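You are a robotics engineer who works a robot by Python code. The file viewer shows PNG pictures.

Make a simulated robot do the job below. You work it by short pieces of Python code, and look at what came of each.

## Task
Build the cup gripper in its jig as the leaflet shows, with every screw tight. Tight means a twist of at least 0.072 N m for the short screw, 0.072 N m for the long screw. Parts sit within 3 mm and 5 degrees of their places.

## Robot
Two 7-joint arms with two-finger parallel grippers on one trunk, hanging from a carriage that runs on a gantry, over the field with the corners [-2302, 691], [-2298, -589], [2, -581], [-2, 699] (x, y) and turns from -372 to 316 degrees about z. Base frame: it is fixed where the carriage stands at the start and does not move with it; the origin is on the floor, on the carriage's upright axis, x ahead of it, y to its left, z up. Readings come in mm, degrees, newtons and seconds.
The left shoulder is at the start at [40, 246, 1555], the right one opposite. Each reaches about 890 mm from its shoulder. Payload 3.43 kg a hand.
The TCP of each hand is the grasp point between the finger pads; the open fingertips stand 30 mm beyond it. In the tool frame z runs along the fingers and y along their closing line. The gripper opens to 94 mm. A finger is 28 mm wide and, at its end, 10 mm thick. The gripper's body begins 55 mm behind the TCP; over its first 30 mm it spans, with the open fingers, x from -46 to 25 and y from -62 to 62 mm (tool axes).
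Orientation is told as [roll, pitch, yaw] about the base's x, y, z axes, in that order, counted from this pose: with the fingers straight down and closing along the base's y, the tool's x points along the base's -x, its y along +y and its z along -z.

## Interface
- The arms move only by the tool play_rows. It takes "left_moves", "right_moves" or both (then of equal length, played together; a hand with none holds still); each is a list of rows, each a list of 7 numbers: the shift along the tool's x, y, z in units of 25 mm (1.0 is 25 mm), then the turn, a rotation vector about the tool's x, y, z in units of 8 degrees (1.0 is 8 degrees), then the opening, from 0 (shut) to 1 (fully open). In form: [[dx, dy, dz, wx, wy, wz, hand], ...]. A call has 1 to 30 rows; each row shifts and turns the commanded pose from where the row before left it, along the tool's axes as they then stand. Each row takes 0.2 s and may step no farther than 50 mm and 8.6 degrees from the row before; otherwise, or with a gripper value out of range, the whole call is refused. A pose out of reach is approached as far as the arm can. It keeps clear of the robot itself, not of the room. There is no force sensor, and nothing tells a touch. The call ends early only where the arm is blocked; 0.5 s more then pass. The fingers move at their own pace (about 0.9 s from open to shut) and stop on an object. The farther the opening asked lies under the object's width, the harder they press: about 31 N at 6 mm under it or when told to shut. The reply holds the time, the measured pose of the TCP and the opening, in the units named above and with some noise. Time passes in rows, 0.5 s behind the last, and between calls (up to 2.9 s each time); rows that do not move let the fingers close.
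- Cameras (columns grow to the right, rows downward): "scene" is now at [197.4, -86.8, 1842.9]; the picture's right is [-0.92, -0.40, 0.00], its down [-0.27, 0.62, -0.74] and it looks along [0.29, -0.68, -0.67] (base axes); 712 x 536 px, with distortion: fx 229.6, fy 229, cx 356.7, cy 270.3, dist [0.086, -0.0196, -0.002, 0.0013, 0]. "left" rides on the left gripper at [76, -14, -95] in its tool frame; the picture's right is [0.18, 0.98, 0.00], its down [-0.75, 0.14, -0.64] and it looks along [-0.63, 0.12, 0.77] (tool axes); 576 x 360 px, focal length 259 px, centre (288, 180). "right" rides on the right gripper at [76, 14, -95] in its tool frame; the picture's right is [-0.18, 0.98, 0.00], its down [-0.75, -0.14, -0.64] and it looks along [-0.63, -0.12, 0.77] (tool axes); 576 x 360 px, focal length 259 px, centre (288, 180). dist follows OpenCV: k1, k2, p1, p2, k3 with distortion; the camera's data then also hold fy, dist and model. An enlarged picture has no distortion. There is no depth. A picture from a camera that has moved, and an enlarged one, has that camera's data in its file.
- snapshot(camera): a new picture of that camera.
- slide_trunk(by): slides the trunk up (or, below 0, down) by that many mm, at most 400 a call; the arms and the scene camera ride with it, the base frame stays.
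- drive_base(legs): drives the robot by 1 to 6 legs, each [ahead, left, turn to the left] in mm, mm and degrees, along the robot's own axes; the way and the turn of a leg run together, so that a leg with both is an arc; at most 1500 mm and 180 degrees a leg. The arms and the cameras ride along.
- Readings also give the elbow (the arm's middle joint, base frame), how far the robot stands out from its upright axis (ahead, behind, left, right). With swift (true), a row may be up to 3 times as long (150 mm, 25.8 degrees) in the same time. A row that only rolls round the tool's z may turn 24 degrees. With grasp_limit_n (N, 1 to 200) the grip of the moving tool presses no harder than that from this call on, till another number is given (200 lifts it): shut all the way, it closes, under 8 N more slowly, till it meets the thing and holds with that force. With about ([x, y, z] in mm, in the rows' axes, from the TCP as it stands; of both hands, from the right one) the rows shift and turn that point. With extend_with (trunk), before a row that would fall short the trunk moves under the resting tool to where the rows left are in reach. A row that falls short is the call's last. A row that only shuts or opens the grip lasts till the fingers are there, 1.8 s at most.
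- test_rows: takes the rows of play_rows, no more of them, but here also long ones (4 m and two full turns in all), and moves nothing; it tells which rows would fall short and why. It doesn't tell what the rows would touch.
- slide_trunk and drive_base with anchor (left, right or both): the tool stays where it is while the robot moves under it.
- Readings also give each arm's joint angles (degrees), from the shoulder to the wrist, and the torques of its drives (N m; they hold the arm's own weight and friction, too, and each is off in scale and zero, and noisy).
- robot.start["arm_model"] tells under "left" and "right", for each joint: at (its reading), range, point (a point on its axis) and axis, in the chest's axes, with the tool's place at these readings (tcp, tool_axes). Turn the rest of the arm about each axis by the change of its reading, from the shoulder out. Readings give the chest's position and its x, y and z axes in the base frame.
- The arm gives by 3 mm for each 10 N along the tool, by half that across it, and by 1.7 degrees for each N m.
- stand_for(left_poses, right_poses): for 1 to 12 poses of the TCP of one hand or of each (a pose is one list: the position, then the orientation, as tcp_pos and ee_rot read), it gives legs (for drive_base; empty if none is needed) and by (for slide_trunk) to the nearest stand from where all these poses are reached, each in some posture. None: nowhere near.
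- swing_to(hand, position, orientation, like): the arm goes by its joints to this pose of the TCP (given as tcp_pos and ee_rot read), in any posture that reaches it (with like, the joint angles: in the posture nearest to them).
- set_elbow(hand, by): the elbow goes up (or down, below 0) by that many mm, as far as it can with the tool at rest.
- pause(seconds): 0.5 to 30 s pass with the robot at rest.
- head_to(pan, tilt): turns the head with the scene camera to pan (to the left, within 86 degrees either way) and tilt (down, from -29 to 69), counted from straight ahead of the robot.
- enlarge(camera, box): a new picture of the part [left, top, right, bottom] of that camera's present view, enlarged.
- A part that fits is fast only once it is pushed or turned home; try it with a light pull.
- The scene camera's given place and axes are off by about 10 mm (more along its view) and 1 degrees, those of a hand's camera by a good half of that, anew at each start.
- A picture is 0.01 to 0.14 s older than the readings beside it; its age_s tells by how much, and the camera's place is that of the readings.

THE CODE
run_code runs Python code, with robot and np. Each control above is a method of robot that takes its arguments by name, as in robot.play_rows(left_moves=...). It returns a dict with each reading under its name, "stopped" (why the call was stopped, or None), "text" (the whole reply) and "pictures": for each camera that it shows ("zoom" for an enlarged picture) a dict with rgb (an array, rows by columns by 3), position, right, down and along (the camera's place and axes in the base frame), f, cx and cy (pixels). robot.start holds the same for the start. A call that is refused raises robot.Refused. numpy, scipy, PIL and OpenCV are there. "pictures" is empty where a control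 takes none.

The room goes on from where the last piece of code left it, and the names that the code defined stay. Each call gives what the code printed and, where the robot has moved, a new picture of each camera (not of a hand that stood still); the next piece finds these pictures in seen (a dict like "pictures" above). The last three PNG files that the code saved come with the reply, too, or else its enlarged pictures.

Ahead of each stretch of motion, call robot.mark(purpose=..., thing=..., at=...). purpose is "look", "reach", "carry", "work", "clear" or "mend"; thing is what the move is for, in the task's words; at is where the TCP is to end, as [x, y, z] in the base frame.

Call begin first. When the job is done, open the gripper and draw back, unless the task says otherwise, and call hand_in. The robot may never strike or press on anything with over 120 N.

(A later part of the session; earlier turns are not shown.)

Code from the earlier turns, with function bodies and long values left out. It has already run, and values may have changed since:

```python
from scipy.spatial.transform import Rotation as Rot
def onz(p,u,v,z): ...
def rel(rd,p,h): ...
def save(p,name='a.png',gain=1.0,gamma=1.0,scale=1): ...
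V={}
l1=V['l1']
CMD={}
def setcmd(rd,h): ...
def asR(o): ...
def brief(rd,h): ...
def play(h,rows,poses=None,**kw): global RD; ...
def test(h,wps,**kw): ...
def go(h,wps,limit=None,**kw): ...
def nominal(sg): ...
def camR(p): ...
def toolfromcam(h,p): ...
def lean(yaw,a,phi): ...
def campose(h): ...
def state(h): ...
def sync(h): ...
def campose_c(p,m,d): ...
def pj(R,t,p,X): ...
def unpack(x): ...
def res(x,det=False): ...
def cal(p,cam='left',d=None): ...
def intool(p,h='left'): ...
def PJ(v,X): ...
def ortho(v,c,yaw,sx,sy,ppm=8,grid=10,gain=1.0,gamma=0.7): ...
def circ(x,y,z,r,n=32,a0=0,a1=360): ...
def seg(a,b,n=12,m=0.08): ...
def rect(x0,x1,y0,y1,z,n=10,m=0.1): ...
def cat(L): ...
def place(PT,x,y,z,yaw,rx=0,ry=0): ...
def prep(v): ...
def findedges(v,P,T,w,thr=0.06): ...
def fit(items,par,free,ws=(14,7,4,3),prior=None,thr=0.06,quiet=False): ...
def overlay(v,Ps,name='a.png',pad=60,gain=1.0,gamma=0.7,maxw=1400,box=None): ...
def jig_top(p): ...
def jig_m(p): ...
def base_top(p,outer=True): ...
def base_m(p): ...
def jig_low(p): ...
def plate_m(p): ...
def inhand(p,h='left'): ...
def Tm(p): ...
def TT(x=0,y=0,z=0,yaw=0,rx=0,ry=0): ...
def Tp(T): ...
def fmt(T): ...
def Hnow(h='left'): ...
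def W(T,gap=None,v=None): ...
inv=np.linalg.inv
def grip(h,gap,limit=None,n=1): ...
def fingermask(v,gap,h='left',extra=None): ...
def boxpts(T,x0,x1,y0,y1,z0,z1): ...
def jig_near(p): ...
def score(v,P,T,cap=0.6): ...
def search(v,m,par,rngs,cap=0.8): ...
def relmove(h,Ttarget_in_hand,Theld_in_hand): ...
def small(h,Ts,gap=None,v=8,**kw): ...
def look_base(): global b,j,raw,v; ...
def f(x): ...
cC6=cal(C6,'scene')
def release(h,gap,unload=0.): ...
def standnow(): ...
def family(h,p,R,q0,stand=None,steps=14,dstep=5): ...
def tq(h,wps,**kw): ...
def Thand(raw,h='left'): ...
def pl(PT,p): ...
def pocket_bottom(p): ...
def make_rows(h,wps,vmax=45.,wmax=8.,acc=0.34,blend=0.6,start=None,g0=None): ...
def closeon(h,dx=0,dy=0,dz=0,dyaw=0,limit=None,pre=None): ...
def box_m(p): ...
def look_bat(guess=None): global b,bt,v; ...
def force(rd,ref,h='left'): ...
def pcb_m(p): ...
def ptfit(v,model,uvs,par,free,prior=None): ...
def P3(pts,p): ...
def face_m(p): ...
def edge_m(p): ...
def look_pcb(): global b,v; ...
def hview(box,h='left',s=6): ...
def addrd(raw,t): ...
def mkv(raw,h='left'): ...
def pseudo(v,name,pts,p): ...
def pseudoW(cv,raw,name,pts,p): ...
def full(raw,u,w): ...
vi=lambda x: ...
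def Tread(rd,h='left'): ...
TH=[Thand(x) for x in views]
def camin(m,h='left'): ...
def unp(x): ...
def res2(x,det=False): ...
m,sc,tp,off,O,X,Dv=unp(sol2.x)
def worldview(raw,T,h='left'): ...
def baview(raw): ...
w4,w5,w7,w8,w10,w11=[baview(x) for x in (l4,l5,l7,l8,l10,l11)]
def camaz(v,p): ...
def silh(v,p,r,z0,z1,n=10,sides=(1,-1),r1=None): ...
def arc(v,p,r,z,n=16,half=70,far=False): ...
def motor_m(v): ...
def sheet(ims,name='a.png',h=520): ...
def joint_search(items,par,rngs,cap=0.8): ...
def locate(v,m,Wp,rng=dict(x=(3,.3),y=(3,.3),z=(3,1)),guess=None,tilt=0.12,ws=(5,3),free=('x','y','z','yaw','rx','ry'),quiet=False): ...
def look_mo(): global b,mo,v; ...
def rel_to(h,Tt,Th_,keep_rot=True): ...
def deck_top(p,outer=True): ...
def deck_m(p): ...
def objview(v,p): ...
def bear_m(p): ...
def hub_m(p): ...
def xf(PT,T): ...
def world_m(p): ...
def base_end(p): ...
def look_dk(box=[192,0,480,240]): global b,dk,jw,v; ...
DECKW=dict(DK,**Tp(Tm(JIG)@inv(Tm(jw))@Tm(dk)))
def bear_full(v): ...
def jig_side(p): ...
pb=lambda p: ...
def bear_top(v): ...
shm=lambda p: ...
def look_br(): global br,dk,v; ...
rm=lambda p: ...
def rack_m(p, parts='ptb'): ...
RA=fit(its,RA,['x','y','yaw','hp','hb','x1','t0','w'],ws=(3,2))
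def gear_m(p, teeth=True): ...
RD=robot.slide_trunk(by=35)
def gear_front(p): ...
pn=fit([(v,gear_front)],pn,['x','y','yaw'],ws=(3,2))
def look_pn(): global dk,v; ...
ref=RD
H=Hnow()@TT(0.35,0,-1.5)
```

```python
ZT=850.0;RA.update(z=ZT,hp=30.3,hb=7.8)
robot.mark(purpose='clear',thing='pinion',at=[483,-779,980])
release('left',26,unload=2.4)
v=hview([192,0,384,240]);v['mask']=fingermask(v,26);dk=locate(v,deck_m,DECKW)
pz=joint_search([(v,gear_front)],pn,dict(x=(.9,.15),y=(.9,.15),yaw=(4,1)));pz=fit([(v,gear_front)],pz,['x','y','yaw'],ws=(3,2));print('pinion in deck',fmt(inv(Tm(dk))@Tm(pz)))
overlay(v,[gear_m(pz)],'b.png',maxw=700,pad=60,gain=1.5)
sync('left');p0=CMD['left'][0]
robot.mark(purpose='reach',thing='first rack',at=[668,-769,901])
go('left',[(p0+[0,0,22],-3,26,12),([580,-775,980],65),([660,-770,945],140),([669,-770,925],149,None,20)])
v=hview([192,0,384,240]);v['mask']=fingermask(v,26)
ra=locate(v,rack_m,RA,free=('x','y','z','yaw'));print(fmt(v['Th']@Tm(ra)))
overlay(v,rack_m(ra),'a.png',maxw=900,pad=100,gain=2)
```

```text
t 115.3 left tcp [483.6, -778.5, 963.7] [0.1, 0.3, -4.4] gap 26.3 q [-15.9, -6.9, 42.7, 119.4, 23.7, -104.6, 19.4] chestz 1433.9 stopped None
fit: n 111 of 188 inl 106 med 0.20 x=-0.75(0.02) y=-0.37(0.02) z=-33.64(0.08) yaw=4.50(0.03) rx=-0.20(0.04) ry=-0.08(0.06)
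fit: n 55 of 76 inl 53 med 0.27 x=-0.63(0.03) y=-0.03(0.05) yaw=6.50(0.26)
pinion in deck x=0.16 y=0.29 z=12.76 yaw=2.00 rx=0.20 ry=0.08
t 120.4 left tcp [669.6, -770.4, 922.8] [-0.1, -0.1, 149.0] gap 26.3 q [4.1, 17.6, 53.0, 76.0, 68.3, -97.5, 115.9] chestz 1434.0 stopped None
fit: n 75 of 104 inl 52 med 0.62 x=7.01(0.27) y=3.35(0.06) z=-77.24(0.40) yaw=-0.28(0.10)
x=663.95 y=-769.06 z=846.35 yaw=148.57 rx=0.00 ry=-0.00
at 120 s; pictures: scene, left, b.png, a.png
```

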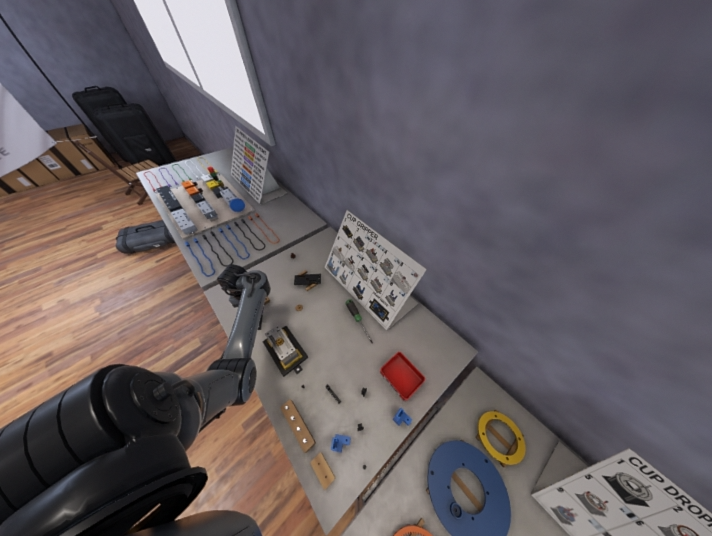

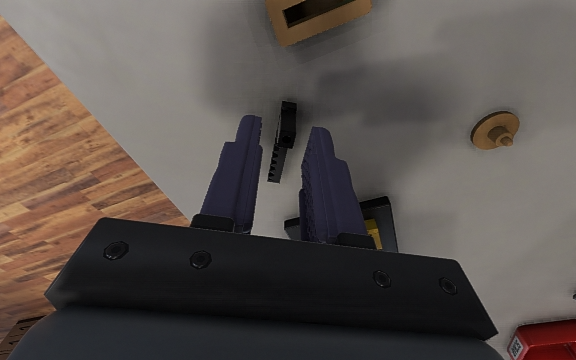

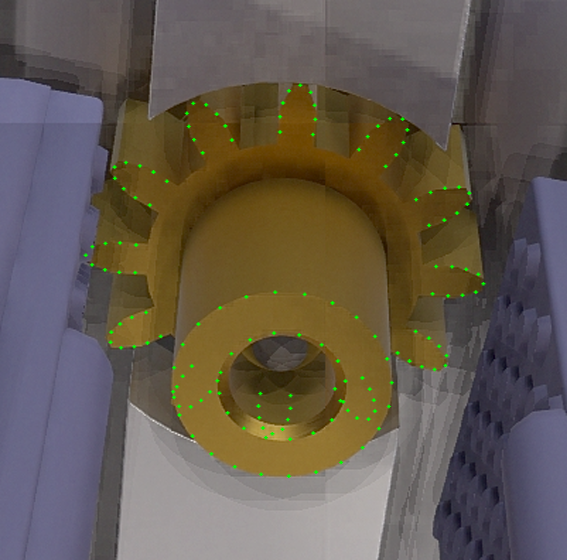

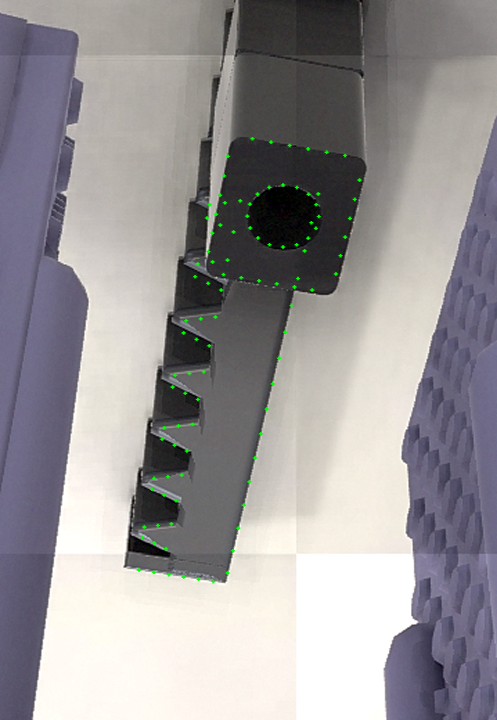

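```python
def rack_far(p):
    L=[circ(0,0,p['hp'],p['hr'],20),rect(-p['pa'],p['pa'],-p['pb'],p['pb'],p['hp'],8,.17),seg((27,p['w'],p['hb']),(p['x1'],p['w'],p['hb']),16,.03),seg((p['x1'],-p['w'],p['hb']),(p['x1'],p['w'],p['hb']),6,.12)]
    for k in range(2,7):
        t=p['t0']+6.2832*k
        L+=[seg((t-.38,-p['w'],p['hb']),(t-1.95,-p['w']+4.3,p['hb']),3,.2),seg((t+.38,-p['w'],p['hb']),(t+1.95,-p['w']+4.3,p['hb']),3,.2)]
    return pl(cat(L),p)
def slide(v,p,dz,ref=(0,0,0)):
    X=P3([ref],p)[0];d=X-v['position'];d=d/d[2]*dz;return dict(p,x=p['x']+d[0],y=p['y']+d[1],z=p['z']+d[2])
def raysearch(v,m,p,ref,rng=5,step=.25):
    c=[slide(v,p,dz,ref) for dz in np.arange(-rng,rng+.01,step)]
    c=[joint_search([(v,m)],q,dict(x=(.3,.15),y=(.3,.15))) for q in c]
    sc=[score(v,*m(q)) for q in c];return c[int(np.argmax(sc))]
ra=raysearch(v,lambda p:rack_m(p,'p'),ra,(0,0,30.3),8)
ra=fit([(v,lambda p:rack_m(p,'p'))],ra,['x','y','z'],ws=(3,2));print(fmt(v['Th']@Tm(ra)))
ra=joint_search([(v,rack_far)],ra,dict(yaw=(1,.2),hb=(1.5,.25)))
ra=fit([(v,rack_far)],ra,['x','y','z','yaw','hb'],ws=(3,2));print(fmt(v['Th']@Tm(ra)))
overlay(v,rack_far(ra),'a.png',maxw=900,pad=100,gain=2)
```

```text
fit: n 32 of 40 inl 32 med 0.19 x=4.63(0.41) y=3.04(0.09) z=-72.95(0.69)
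x=666.15 y=-770.04 z=850.63 yaw=148.57 rx=0.00 ry=-0.00
fit: n 81 of 104 inl 79 med 0.20 x=4.35(0.31) y=2.97(0.07) z=-72.45(0.54) yaw=-0.32(0.07) hb=6.41(0.15)
x=666.42 y=-770.13 z=851.14 yaw=148.53 rx=0.00 ry=-0.00
at 120 s; pictures: a.png
```

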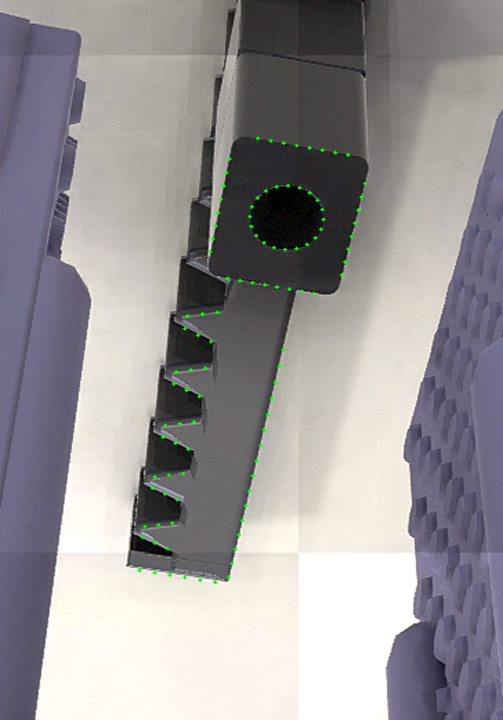

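```python
def sub(m,pre): return lambda p:m(dict(p,**{k:p[pre+k] for k in ('x','y','z','yaw','rx','ry')}))
def withp(pre,p): return {pre+k:p.get(k,0) for k in ('x','y','z','yaw','rx','ry')}
par=dict(RA,hp=31.4,hb=7.6,**withp('a',dict(RA,z=ZT-1.1)),**withp('b',dict(ra,z=ra['z']-1.1)))
par=joint_search([(w5,sub(rack_m,'a'))],par,dict(ax=(.6,.15),ay=(.9,.15),az=(1.5,.5),t0=(.6,.2)))
par=fit([(w5,sub(rack_m,'a')),(v,sub(rack_far,'b'))],par,['ax','ay','az','ayaw','bx','by','bz','byaw','hp','t0','x1','pa','pb','hr','w'],ws=(3,2))
RK={k:par[k] for k in ('hp','hb','t0','x1','pa','pb','hr','w')}
ra=dict(RK,**{k:par['b'+k] for k in ('x','y','z','yaw','rx','ry')});print(fmt(v['Th']@Tm(ra)))
sync('left')
small('left',Hnow()@Tm(ra)@TT(x=-1.5,z=RK['hp']+21),gap=22,v=8)
v=hview([192,60,384,240]);v['mask']=fingermask(v,22)
ra=joint_search([(v,rack_far)],dict(ra,x=1.5,y=0,z=-21-RK['hp'],yaw=0,rx=0,ry=0),dict(x=(2.4,.2),y=(2,.2),z=(2,.5)))
ra=fit([(v,rack_far)],ra,['x','y','z','yaw'],ws=(3,2))
overlay(v,rack_far(ra),'a.png',maxw=900,pad=100,gain=2)
```

```text
fit: n 182 of 208 inl 179 med 0.19 ax=668.07(0.03) ay=-769.92(0.14) az=850.95(0.50) ayaw=148.41(0.13) bx=3.30(0.41) by=2.79(0.08) bz=-72.49(0.55) byaw=-0.18(0.08) hp=32.10(0.23) t0=14.35(0.10) x1=56.93(0.16) pa=6.02(0.03) pb=5.02(0.03) hr=2.70(0.02) w=4.98(0.05)
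x=667.42 y=-770.52 z=851.09 yaw=148.67 rx=0.00 ry=-0.00
t 121.6 left tcp [668.0, -772.2, 904.1] [-0.1, 0.5, 149.0] gap 21.8 q [8.1, 15.0, 57.8, 73.8, 66.1, -90.9, 113.7] chestz 1434.0 stopped None
fit: n 87 of 104 inl 87 med 0.28 x=1.20(0.19) y=-0.51(0.03) z=-51.54(0.26) yaw=-0.11(0.05)
at 122 s; pictures: scene, left, a.png
```

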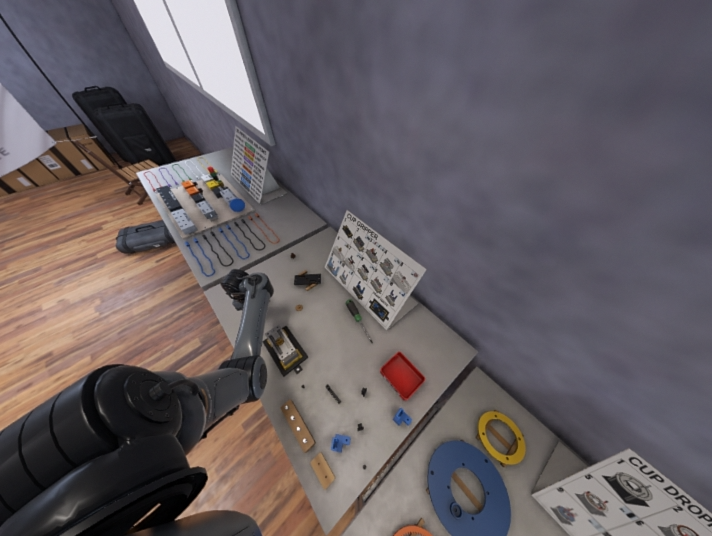

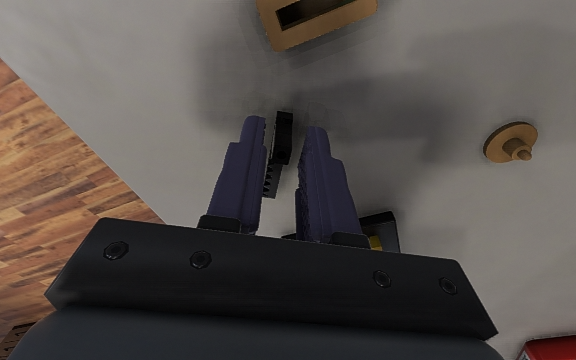

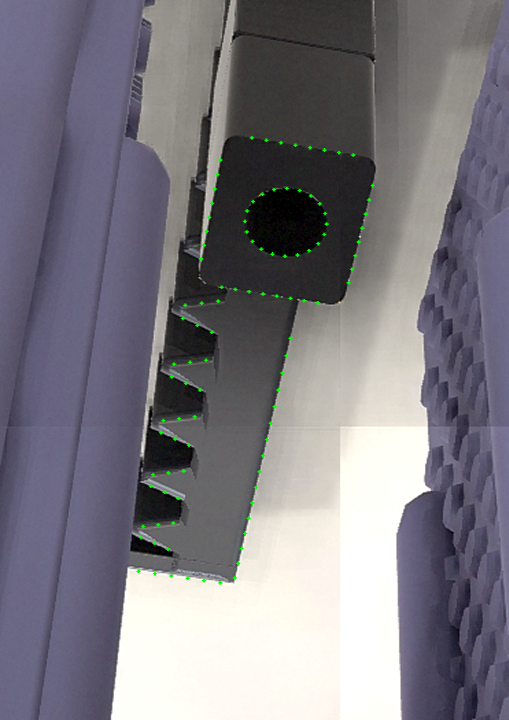

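```python
ra0=dict(ra)
grip('left',0)
def rack_held(p):
    L=[circ(0,0,p['hp'],p['hr'],20),seg((-p['pa'],-4,p['hp']),(-p['pa'],4,p['hp']),8),seg((p['pa'],-2,p['hp']),(p['pa'],4,p['hp']),8),seg((-5,p['pb'],p['hp']),(5,p['pb'],p['hp']),8),seg((27,p['w'],p['hb']),(p['x1'],p['w'],p['hb']),16,.03),seg((p['x1'],1,p['hb']),(p['x1'],p['w'],p['hb']),6,.12)]
    return pl(cat(L),p)
sync('left');p0=CMD['left'][0]
robot.mark(purpose='carry',thing='first rack into its channel',at=[458,-764,974])
go('left',[(p0+[0,0,25],149,None,15),([620,-735,985],95),([530,-725,1005],lean(22,3,-20)),([470,-750,1005],lean(0,1,-30),None,30),([458.5,-764,997],0,None,20)],wmax=8.4)
v=hview([192,0,384,240]);v['mask']=None
ra=joint_search([(v,rack_held)],dict(ra0,y=0),dict(x=(.6,.15),y=(.45,.15),yaw=(.6,.2)))
ra=fit([(v,rack_held)],ra,['x','y','yaw'],ws=(3,2))
def rackmask(r_): return [boxpts(Tm(r_),-10.5,57.5,-5.4,5.4,-1,8),boxpts(Tm(r_),-6.4,6.4,-5.4,5.4,0,32.5)]
v['mask']=fingermask(v,9.5,extra=rackmask(ra))
dk=locate(v,deck_m,DECKW);print('rack in deck',fmt(inv(Tm(dk))@Tm(ra)))
overlay(v,[deck_m(dk),rack_held(ra)],'a.png',maxw=1400,gain=1.4)
```

```text
t 122.3 left tcp [668.0, -772.2, 904.1] [-0.1, 0.5, 149.0] gap 9.5 q [8.1, 15.0, 57.7, 73.8, 66.1, -90.9, 113.7] chestz 1434.0 stopped None
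t 127.4 left tcp [458.6, -761.3, 998.6] [0.1, -0.2, -0.4] gap 9.4 q [-21.7, -7.8, 39.4, 128.7, 25.4, -108.7, 25.9] chestz 1434.0 stopped None
fit: n 22 of 66 inl 22 med 0.27 x=1.32(0.04) y=-0.01(0.05) yaw=-0.10(0.20)
fit: n 87 of 188 inl 86 med 0.16 x=25.36(0.05) y=-18.25(0.03) z=-67.67(0.15) yaw=0.38(0.04) rx=0.04(0.04) ry=0.11(0.04)
rack in deck x=-23.95 y=18.41 z=16.06 yaw=-0.48 rx=-0.04 ry=-0.11
at 127 s; pictures: scene, left, a.png
```

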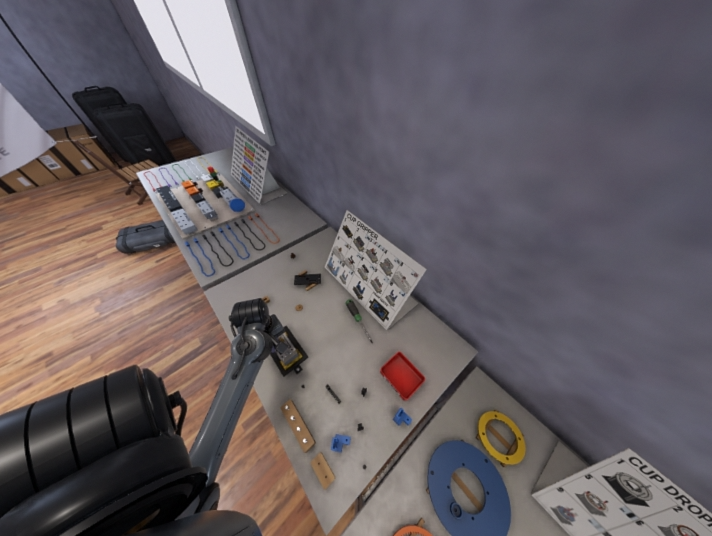

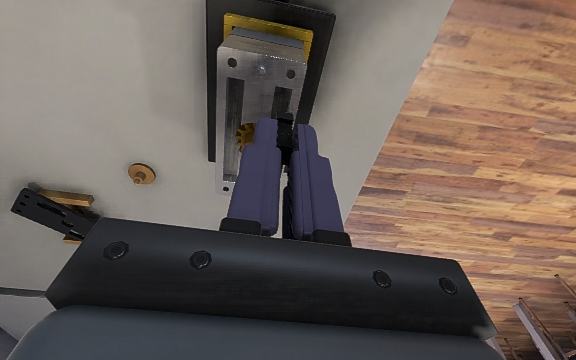

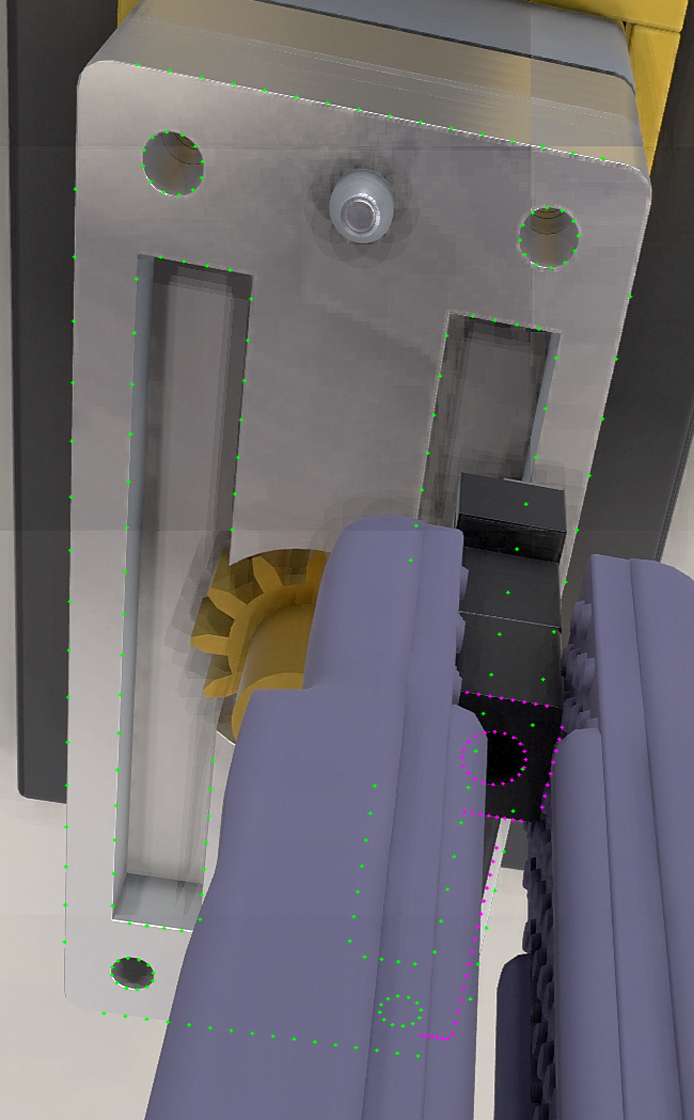

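```python
def rack_held(p):
    x0=p['x1']-66
    L=[circ(0,0,p['hp'],p['hr'],10,20,200),seg((-p['pa'],-3,p['hp']),(-p['pa'],4,p['hp']),8),seg((p['pa'],1,p['hp']),(p['pa'],4,p['hp']),5),seg((-5,p['pb'],p['hp']),(5,p['pb'],p['hp']),8),seg((21,p['w'],p['hb']),(36,p['w'],p['hb']),14,.03),
       seg((x0,-p['w'],p['zb']),(x0,p['w'],p['zb']),10),seg((x0,-p['w'],p['zb']),(x0,-p['w'],p['hb']),6),seg((x0,p['w'],p['zb']),(x0,p['w'],p['hb']),6),seg((x0,-p['w'],p['hb']),(x0,p['w'],p['hb']),8)]
    return pl(cat(L),p)
v['mask']=None
ra=joint_search([(v,rack_held)],dict(ra,zb=-.5),dict(zb=(2,.25),yaw=(1.2,.2),rx=(1,.25),y=(.4,.2)))
ra=fit([(v,rack_held)],ra,['x','y','yaw','rx','zb','ry'],ws=(3,2),prior={'ry':.5})
overlay(v,[rack_held(ra)],'a.png',maxw=1100,gain=2.2)
print('rack in deck',fmt(inv(Tm(dk))@Tm(ra)))
```

```text
fit: n 55 of 75 inl 53 med 0.24 x=1.06(0.09) y=-0.52(0.05) yaw=0.30(0.09) rx=-0.98(0.16) zb=-1.81(0.21) ry=0.47(0.18)
rack in deck x=-24.22 y=17.90 z=16.06 yaw=-0.08 rx=-1.02 ry=0.35
at 127 s; pictures: a.png
```

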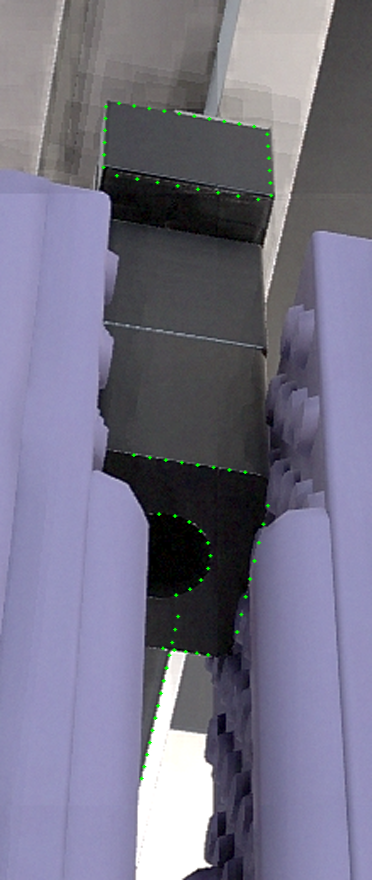

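```python
def look_rk(r_,show=rack_held):
    global v,dk
    v=hview([192,0,384,240]);v['mask']=fingermask(v,9.5,extra=rackmask(r_))
    dk=locate(v,deck_m,DECKW);e=Tp(inv(Tm(dk))@Tm(r_));print('rack in deck',fmt(e))
    overlay(v,[deck_m(dk),show(r_)],'a.png',maxw=1200,gain=1.4);return e
small('left',Hnow()@TT(0.15,-1.9,-12.6,0.1,0.5,0),v=5)
e=look_rk(ra)
```

```text
t 128.7 left tcp [457.1, -763.3, 984.9] [0.4, 0.1, -0.1] gap 9.4 q [-21.3, -7.9, 38.8, 126.5, 25.5, -106.9, 26.4] chestz 1434.0 stopped None
fit: n 78 of 188 inl 77 med 0.21 x=25.06(0.05) y=-15.56(0.04) z=-54.37(0.16) yaw=0.05(0.05) rx=-0.42(0.04) ry=0.02(0.04)
rack in deck x=-23.99 y=15.04 z=2.93 yaw=0.25 rx=-0.57 ry=0.44
at 129 s; pictures: scene, left, a.png
```

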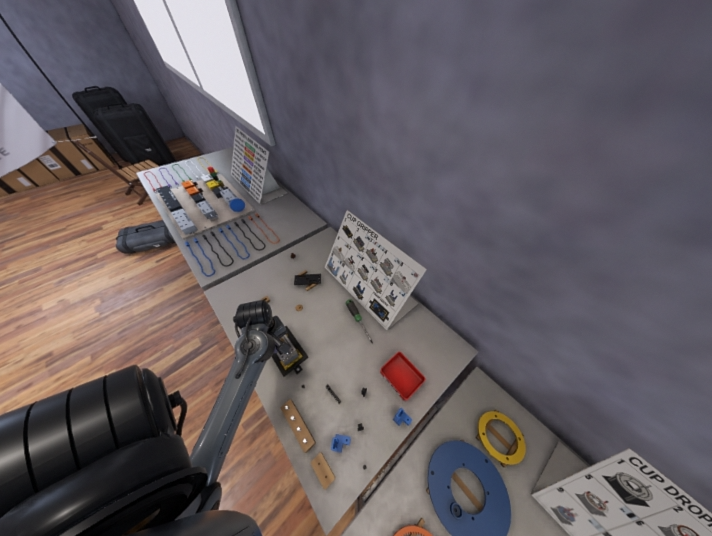

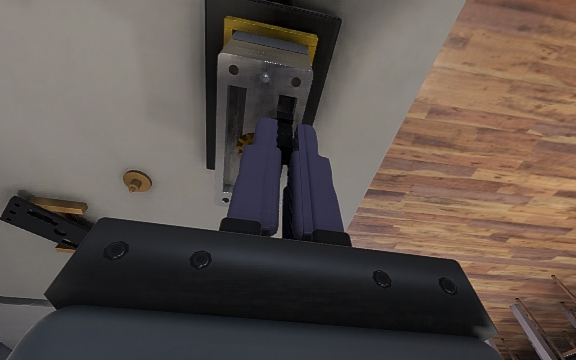

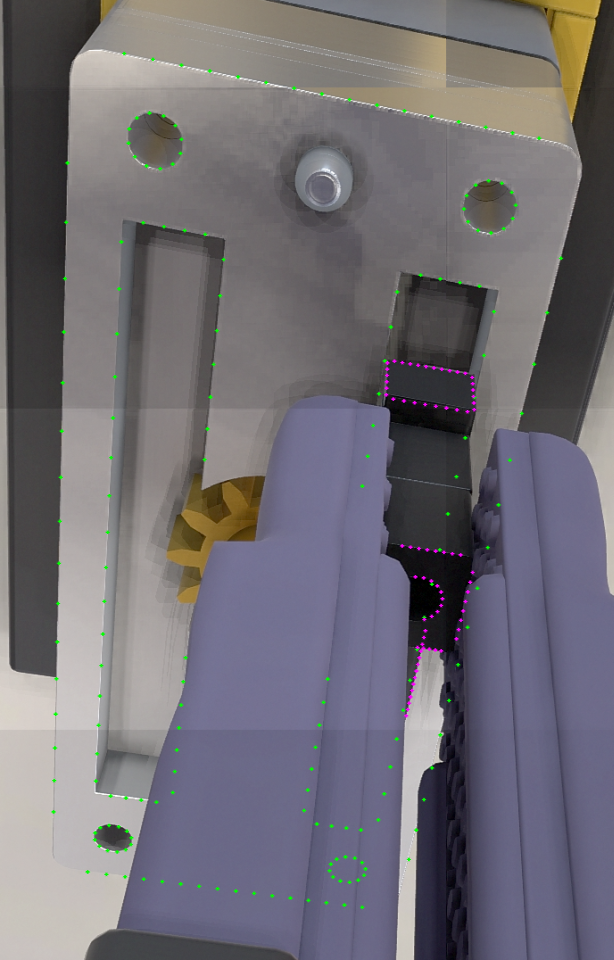

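```python
ref=RD
small('left',Hnow()@TT(0,0.15,-6),v=2.5);F=force(RD,ref);print('F',F)
e=look_rk(ra)
if F[2]<3.5 and e['z']<-2:
    small('left',Hnow()@TT(0,0,-10.2-e['z']),v=3);print('F',force(RD,ref));e=look_rk(ra)
```

```text
t 129.7 left tcp [457.0, -762.2, 979.3] [0.2, 0.0, 0.1] gap 9.4 q [-21.3, -8.5, 39.0, 125.8, 25.6, -105.8, 25.8] chestz 1434.0 stopped None
F [ 0.25 -0.44  0.22]
fit: n 80 of 188 inl 74 med 0.33 x=25.41(0.06) y=-16.14(0.04) z=-48.65(0.16) yaw=-0.01(0.06) rx=-0.29(0.04) ry=-0.02(0.04)
rack in deck x=-24.35 y=15.63 z=-2.80 yaw=0.31 rx=-0.69 ry=0.49
t 130.8 left tcp [457.2, -764.4, 973.8] [0.2, 0.0, 0.1] gap 9.4 q [-21.0, -8.8, 38.9, 125.0, 25.7, -104.9, 25.6] chestz 1434.2 stopped None
F [0.7  0.35 5.35]
fit: n 84 of 188 inl 80 med 0.26 x=25.19(0.05) y=-15.24(0.03) z=-43.41(0.12) yaw=0.04(0.04) rx=-0.37(0.04) ry=-0.07(0.04)
rack in deck x=-24.13 y=14.80 z=-8.01 yaw=0.26 rx=-0.62 ry=0.54
at 131 s; pictures: scene, left, a.png
```

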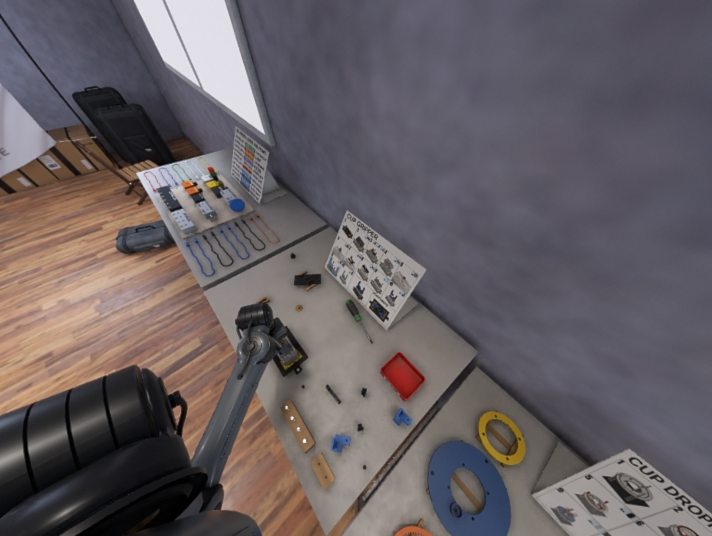

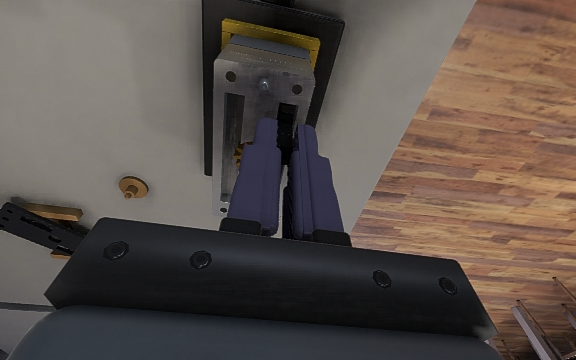

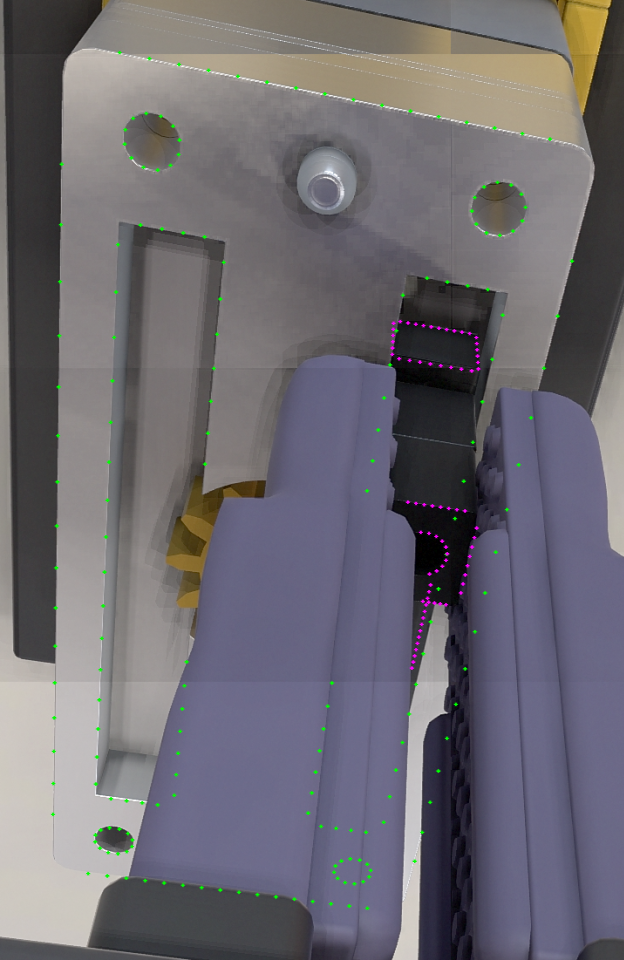

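```python
robot.mark(purpose='clear',thing='first rack',at=[458,-764,995])
release('left',22,unload=1.8)
w1=worldview(l1,(lambda i:(lambda T:T)(np.block([[Rot.from_rotvec(np.radians(Dv[i,3:])).as_matrix()@TH[i][:3,:3],(TH[i][:3,3]+Dv[i,:3])[:,None]],[np.array([[0,0,0,1]])]])))(vi(l1)))
pp=onz(w1,1443,321,883.9);pe=onz(w1,1319,291,859.4);print(pp,pe,onz(cC6,234,92,883.9),onz(cC6,289,162,859.4))
a=onz(cC6,289,162,859.4)-onz(cC6,234,92,883.9);print(np.degrees(np.arctan2(a[1],a[0])))
sync('left');p0=CMD['left'][0]
robot.mark(purpose='reach',thing='second rack',at=[274,-826,904])
w=[(p0+[0,0,20],0,22,12),([370,-800,985],lean(2,5,-50),26),([285,-825,950],lean(3,2,-70)),([274,-826,927],3,None,20)]
go('left',w)
v=hview([192,0,384,240]);save(v,'a.png',gain=1.6,gamma=.7,scale=.8)
```

```text
t 131.6 left tcp [455.4, -763.2, 974.5] [0.2, 0.0, 0.1] gap 22.3 q [-21.2, -8.9, 38.9, 125.1, 25.7, -104.9, 25.6] chestz 1434.0 stopped None
[ 272.81 -824.84  883.9 ] [ 214.14 -829.93  859.4 ] [ 274.55 -825.56  883.9 ] [ 217.2 -830.4  859.4]
-175.16935571666423
t 134.1 left tcp [275.4, -827.3, 926.1] [0.0, 0.2, 3.1] gap 26.3 q [-29.8, 1.6, -0.6, 123.4, 21.3, -93.8, 72.8] chestz 1434.0 stopped None
at 134 s; pictures: scene, left, a.png
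```

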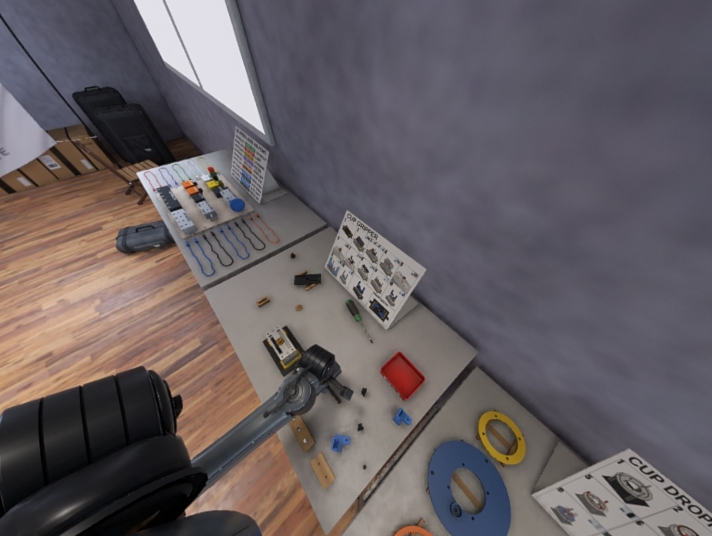

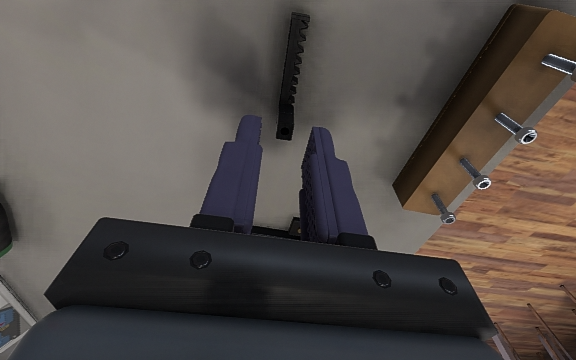

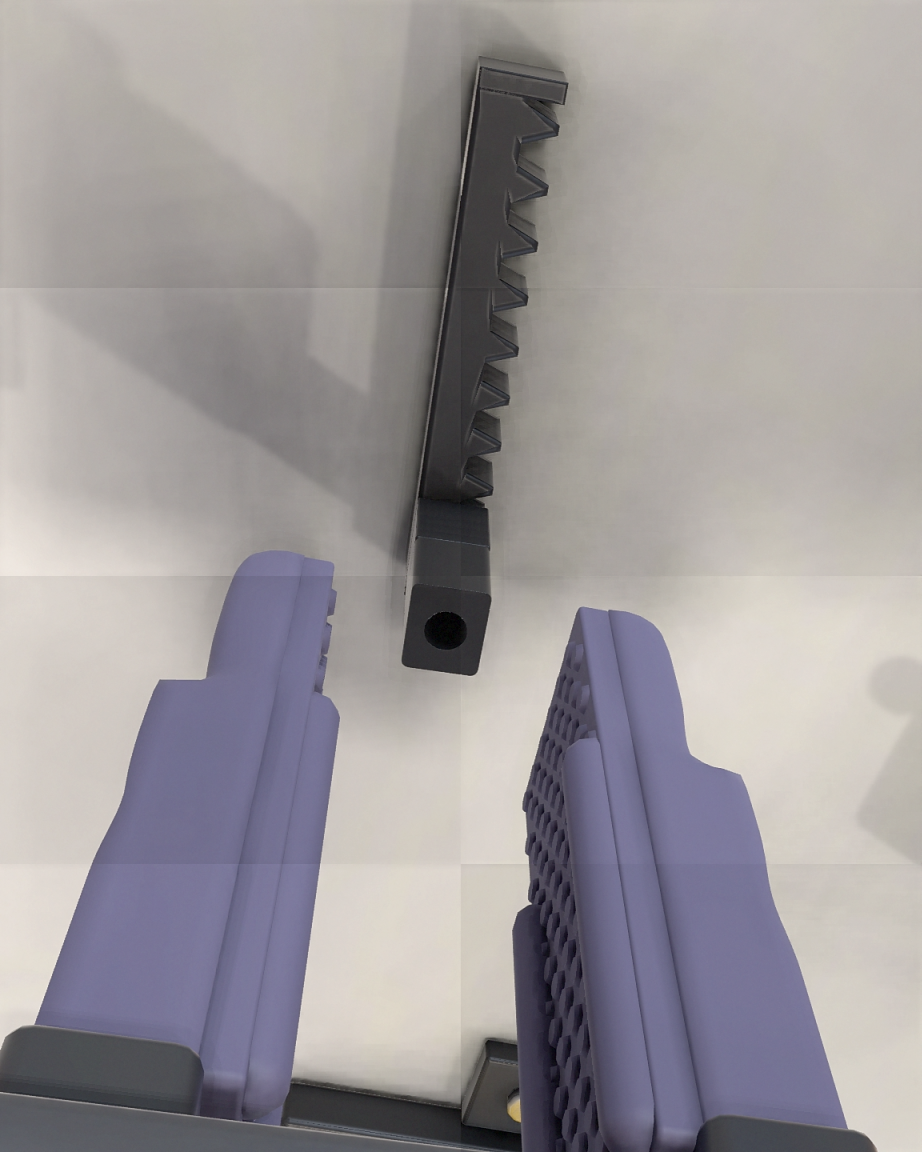

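```python
V['l14']=hview([384,0,576,240])['raw']
def rack_near(p):
    L=[circ(0,0,p['hp'],p['hr'],20),rect(-p['pa'],p['pa'],-p['pb'],p['pb'],p['hp'],8,.17),seg((9,p['w'],p['hb']),(p['x1'],p['w'],p['hb']),20,.03),seg((p['x1'],-p['w'],p['hb']),(p['x1'],p['w'],p['hb']),8,.12),seg((p['x1'],-p['w'],-1.8),(p['x1'],p['w'],-1.8),8,.12)]
    for k in range(0,7):
        t=p['t0']+6.2832*k
        L+=[seg((t-.38,-p['w'],p['hb']),(t-1.95,-p['w']+4.3,p['hb']),4,.15),seg((t+.38,-p['w'],p['hb']),(t+1.95,-p['w']+4.3,p['hb']),2,.3)]
    return pl(cat(L),p)
rb=dict(RK,x=0,y=0,z=-74.3,yaw=180,rx=0,ry=0)
rb=ptfit(v,lambda p:P3([(0,0,p['hp']),(p['x1'],p['w'],p['hb']),(p['x1'],-p['w'],p['hb']),(-6,5,p['hp']),(-6,-5,p['hp'])],p),np.array([(445.5,630),(478,66),(568,84),(401,666),(477,676)])/.8,rb,['x','y','z','yaw'],prior={'z':1})
rb=raysearch(v,rack_near,rb,(0,0,32),2,.25)
rb=fit([(v,rack_near)],rb,['x','y','z','yaw'],ws=(4,3,2));print(fmt(v['Th']@Tm(rb)))
sync('left')
small('left',Hnow()@Tm(rb)@TT(x=-1.5,z=RK['hp']+20.5,yaw=180),gap=22,v=8)
v=hview([192,0,384,180]);v['mask']=fingermask(v,22)
rb=joint_search([(v,rack_near)],dict(rb,x=-1.5,y=0,z=-20.5-RK['hp'],yaw=180),dict(x=(2,.2),y=(2,.2),z=(2,.5)))
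rb=fit([(v,rack_near)],rb,['x','y','z','yaw'],ws=(4,3,2))
overlay(v,rack_near(rb),'a.png',maxw=1200,pad=100,gain=2)
```

```text
ptfit rms 0.89 x=-1.37 y=0.70 z=-73.73 yaw=182.22
fit: n 84 of 130 inl 76 med 0.32 x=-1.45(0.04) y=0.71(0.03) z=-73.39(0.13) yaw=182.20(0.06)
x=272.50 y=-825.63 z=854.11 yaw=-174.83 rx=0.03 ry=-0.30
t 135.4 left tcp [272.9, -825.5, 906.3] [0.3, 0.0, 5.2] gap 22.6 q [-29.7, 0.7, -0.7, 120.2, 22.2, -90.9, 73.7] chestz 1434.0 stopped None
fit: n 83 of 130 inl 65 med 0.45 x=-0.61(0.04) y=-1.77(0.04) z=-53.38(0.09) yaw=180.15(0.07)
at 135 s; pictures: scene, left, a.png
```

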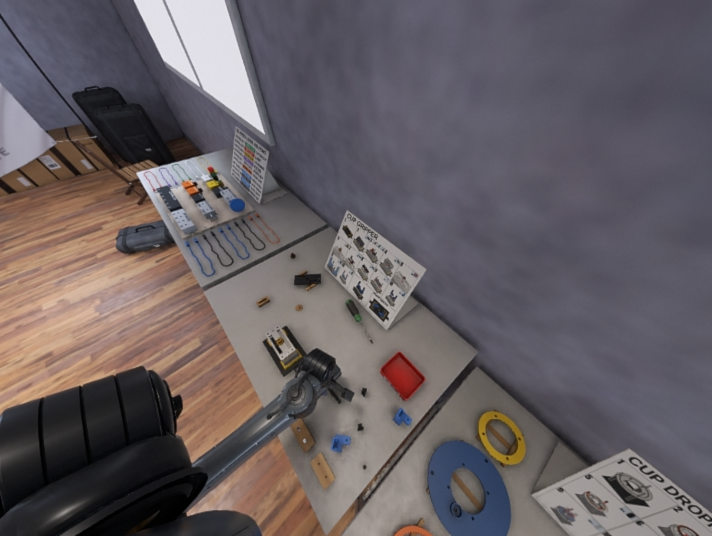

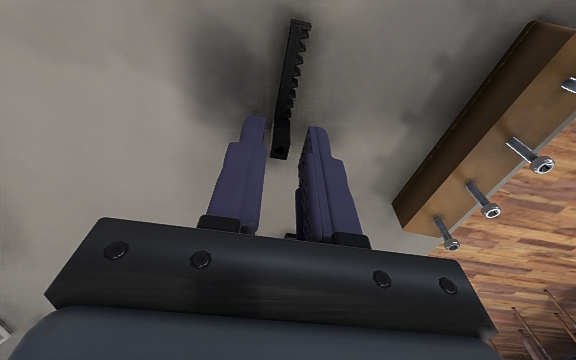

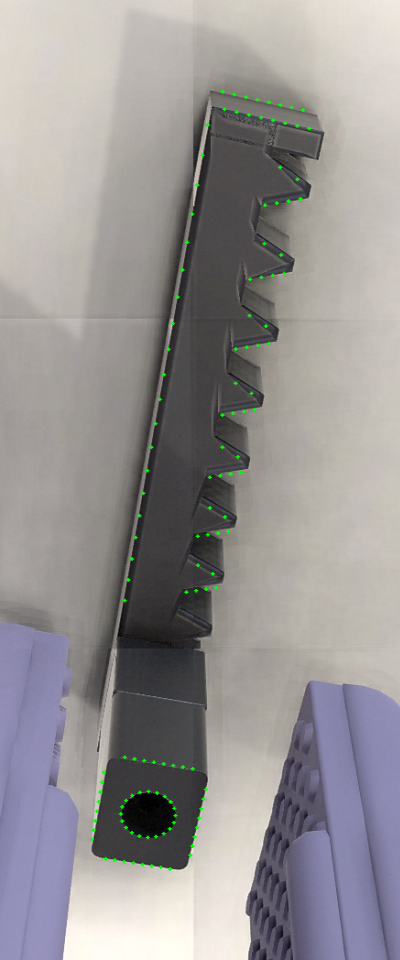

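```python
closeon('left',0,-1.3,0)
v=hview([192,0,384,180]);V['rbheld']=v['raw']
pts={}
save(v['rgb'][60:960,380:760],'a.png',gain=2.2,gamma=.7,scale=1.5)
```

```text
t 136.2 left tcp [274.3, -826.6, 908.3] [0.3, 0.0, 5.2] gap 9.4 q [-29.5, 0.8, -0.8, 120.2, 22.2, -91.1, 73.8] chestz 1434.0 stopped None
at 136 s; pictures: scene, left, a.png
```

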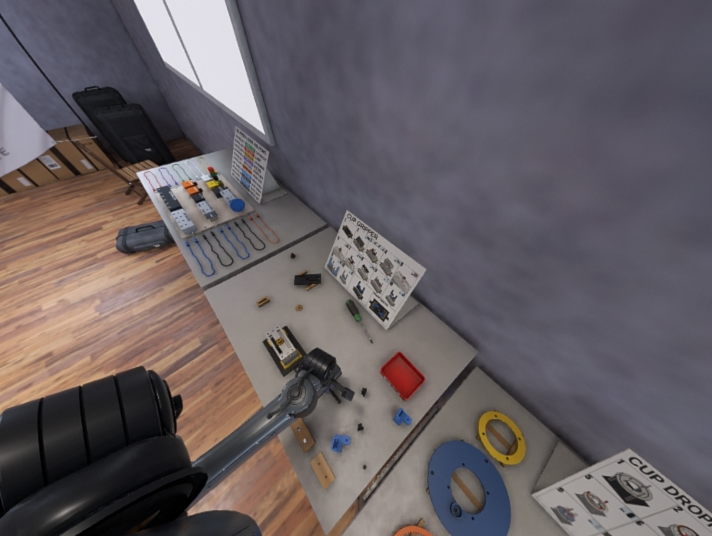

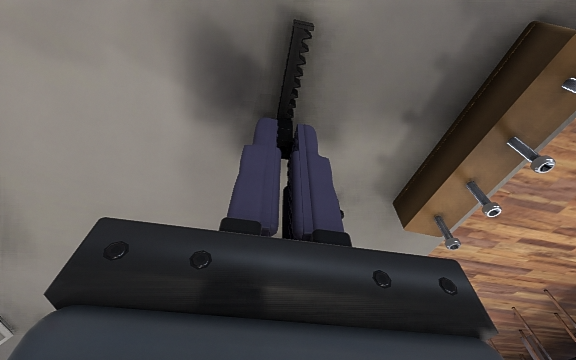

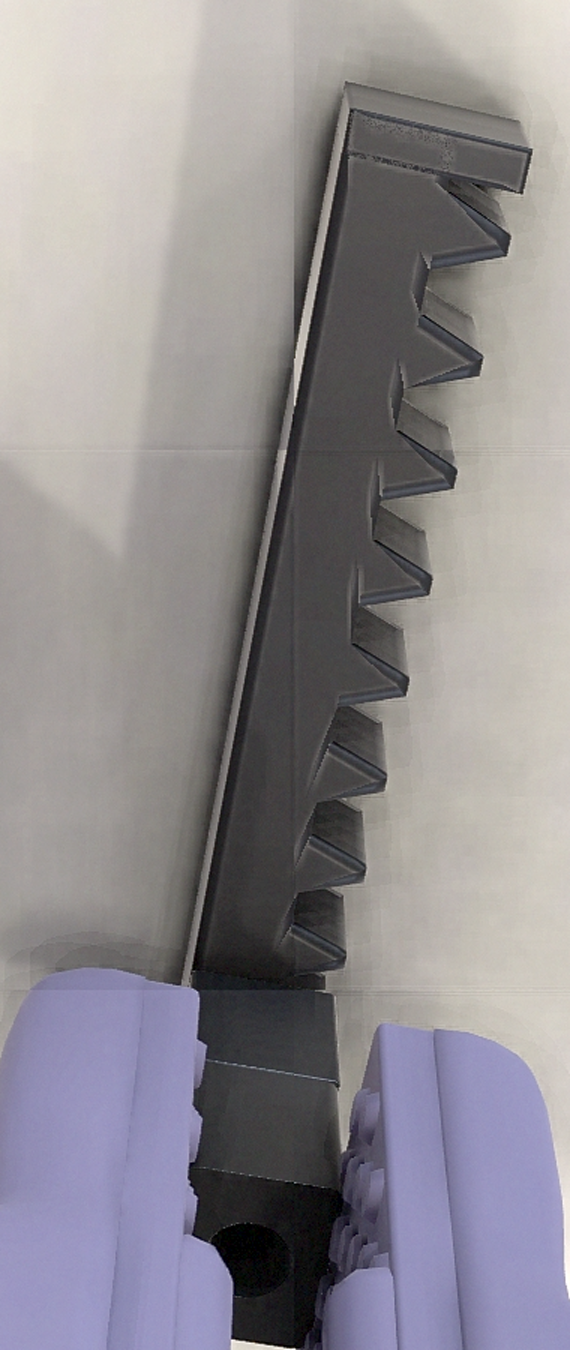

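```python
uv=np.array([(509,246),(482,365),(456,479),(431,586),(408,687),(386,783),(365,874),(345,960),(350,110),(531,151),(250,1260)])/1.5+[380,60]
mdl=lambda p:P3([(p['t0']+6.2832*k,-p['w'],p['hb']) for k in range(6,-2,-1)]+[(p['x1'],p['w'],p['hb']),(p['x1'],-p['w'],p['hb']),(0,0,p['hp'])],p)
rb=ptfit(v,mdl,uv,dict(rb,rx=0,ry=0),['x','y','z','yaw','rx','ry','x1'],prior={'rx':.5,'ry':.5})
print(PJ(v,mdl(rb))-uv)
rb2=ptfit(v,mdl,uv,dict(rb,rx=0,ry=0),['x','y','z','yaw','rx','t0','x1'],prior={'rx':.5})
sync('left');p0=CMD['left'][0]
robot.mark(purpose='carry',thing='second rack into its channel',at=[508,-795,976])
w=[(p0+[0,0,25],5,None,15),([370,-850,985],lean(2,4,-60)),([470,-825,1004],lean(0,1,-40)),([507,-806,1003],0,None,30),([508,-796,998],0,None,15)]
go('left',w)
def rack_tips(p):
    L=[seg((9,p['w'],p['hb']),(p['x1'],p['w'],p['hb']),20,.03),seg((p['x1'],-p['w'],p['hb']),(p['x1'],p['w'],p['hb']),8,.12)]
    L+=[seg((p['t0']+6.2832*k-.4,-p['w'],p['hb']),(p['t0']+6.2832*k+.4,-p['w'],p['hb']),2,0) for k in range(-1,7)]
    return pl(cat(L),p)
e=look_rk(rb,rack_tips)
```

```text
ptfit rms 0.95 x=-1.01 y=-0.44 z=-55.09 yaw=180.16 rx=0.93 ry=-1.41 x1=56.61
[[ 0.48 -1.54]
 [-0.05  0.06]
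 [-0.14  0.17]
 [ 0.11  0.54]
 [-0.06  0.87]
 [-0.04  0.84]
 [ 0.09  0.73]
 [ 0.28  0.82]
 [-0.41  0.14]
 [ 0.02 -0.22]
 [-0.25 -2.1 ]]
ptfit rms 0.51 x=0.59 y=-0.28 z=-56.03 yaw=180.06 rx=0.82 t0=15.29 x1=57.68
t 138.9 left tcp [510.4, -794.1, 998.2] [-0.2, 0.1, -0.1] gap 9.4 q [-12.4, -1.7, 44.5, 119.3, 22.2, -110.6, 24.7] chestz 1434.0 stopped None
fit: n 50 of 188 inl 46 med 0.26 x=-25.93(0.05) y=15.63(0.04) z=-67.32(0.17) yaw=0.26(0.06) rx=0.12(0.04) ry=-0.03(0.04)
rack in deck x=24.86 y=-16.15 z=12.25 yaw=179.89 rx=1.05 ry=-1.44
at 139 s; pictures: scene, left, a.png
```

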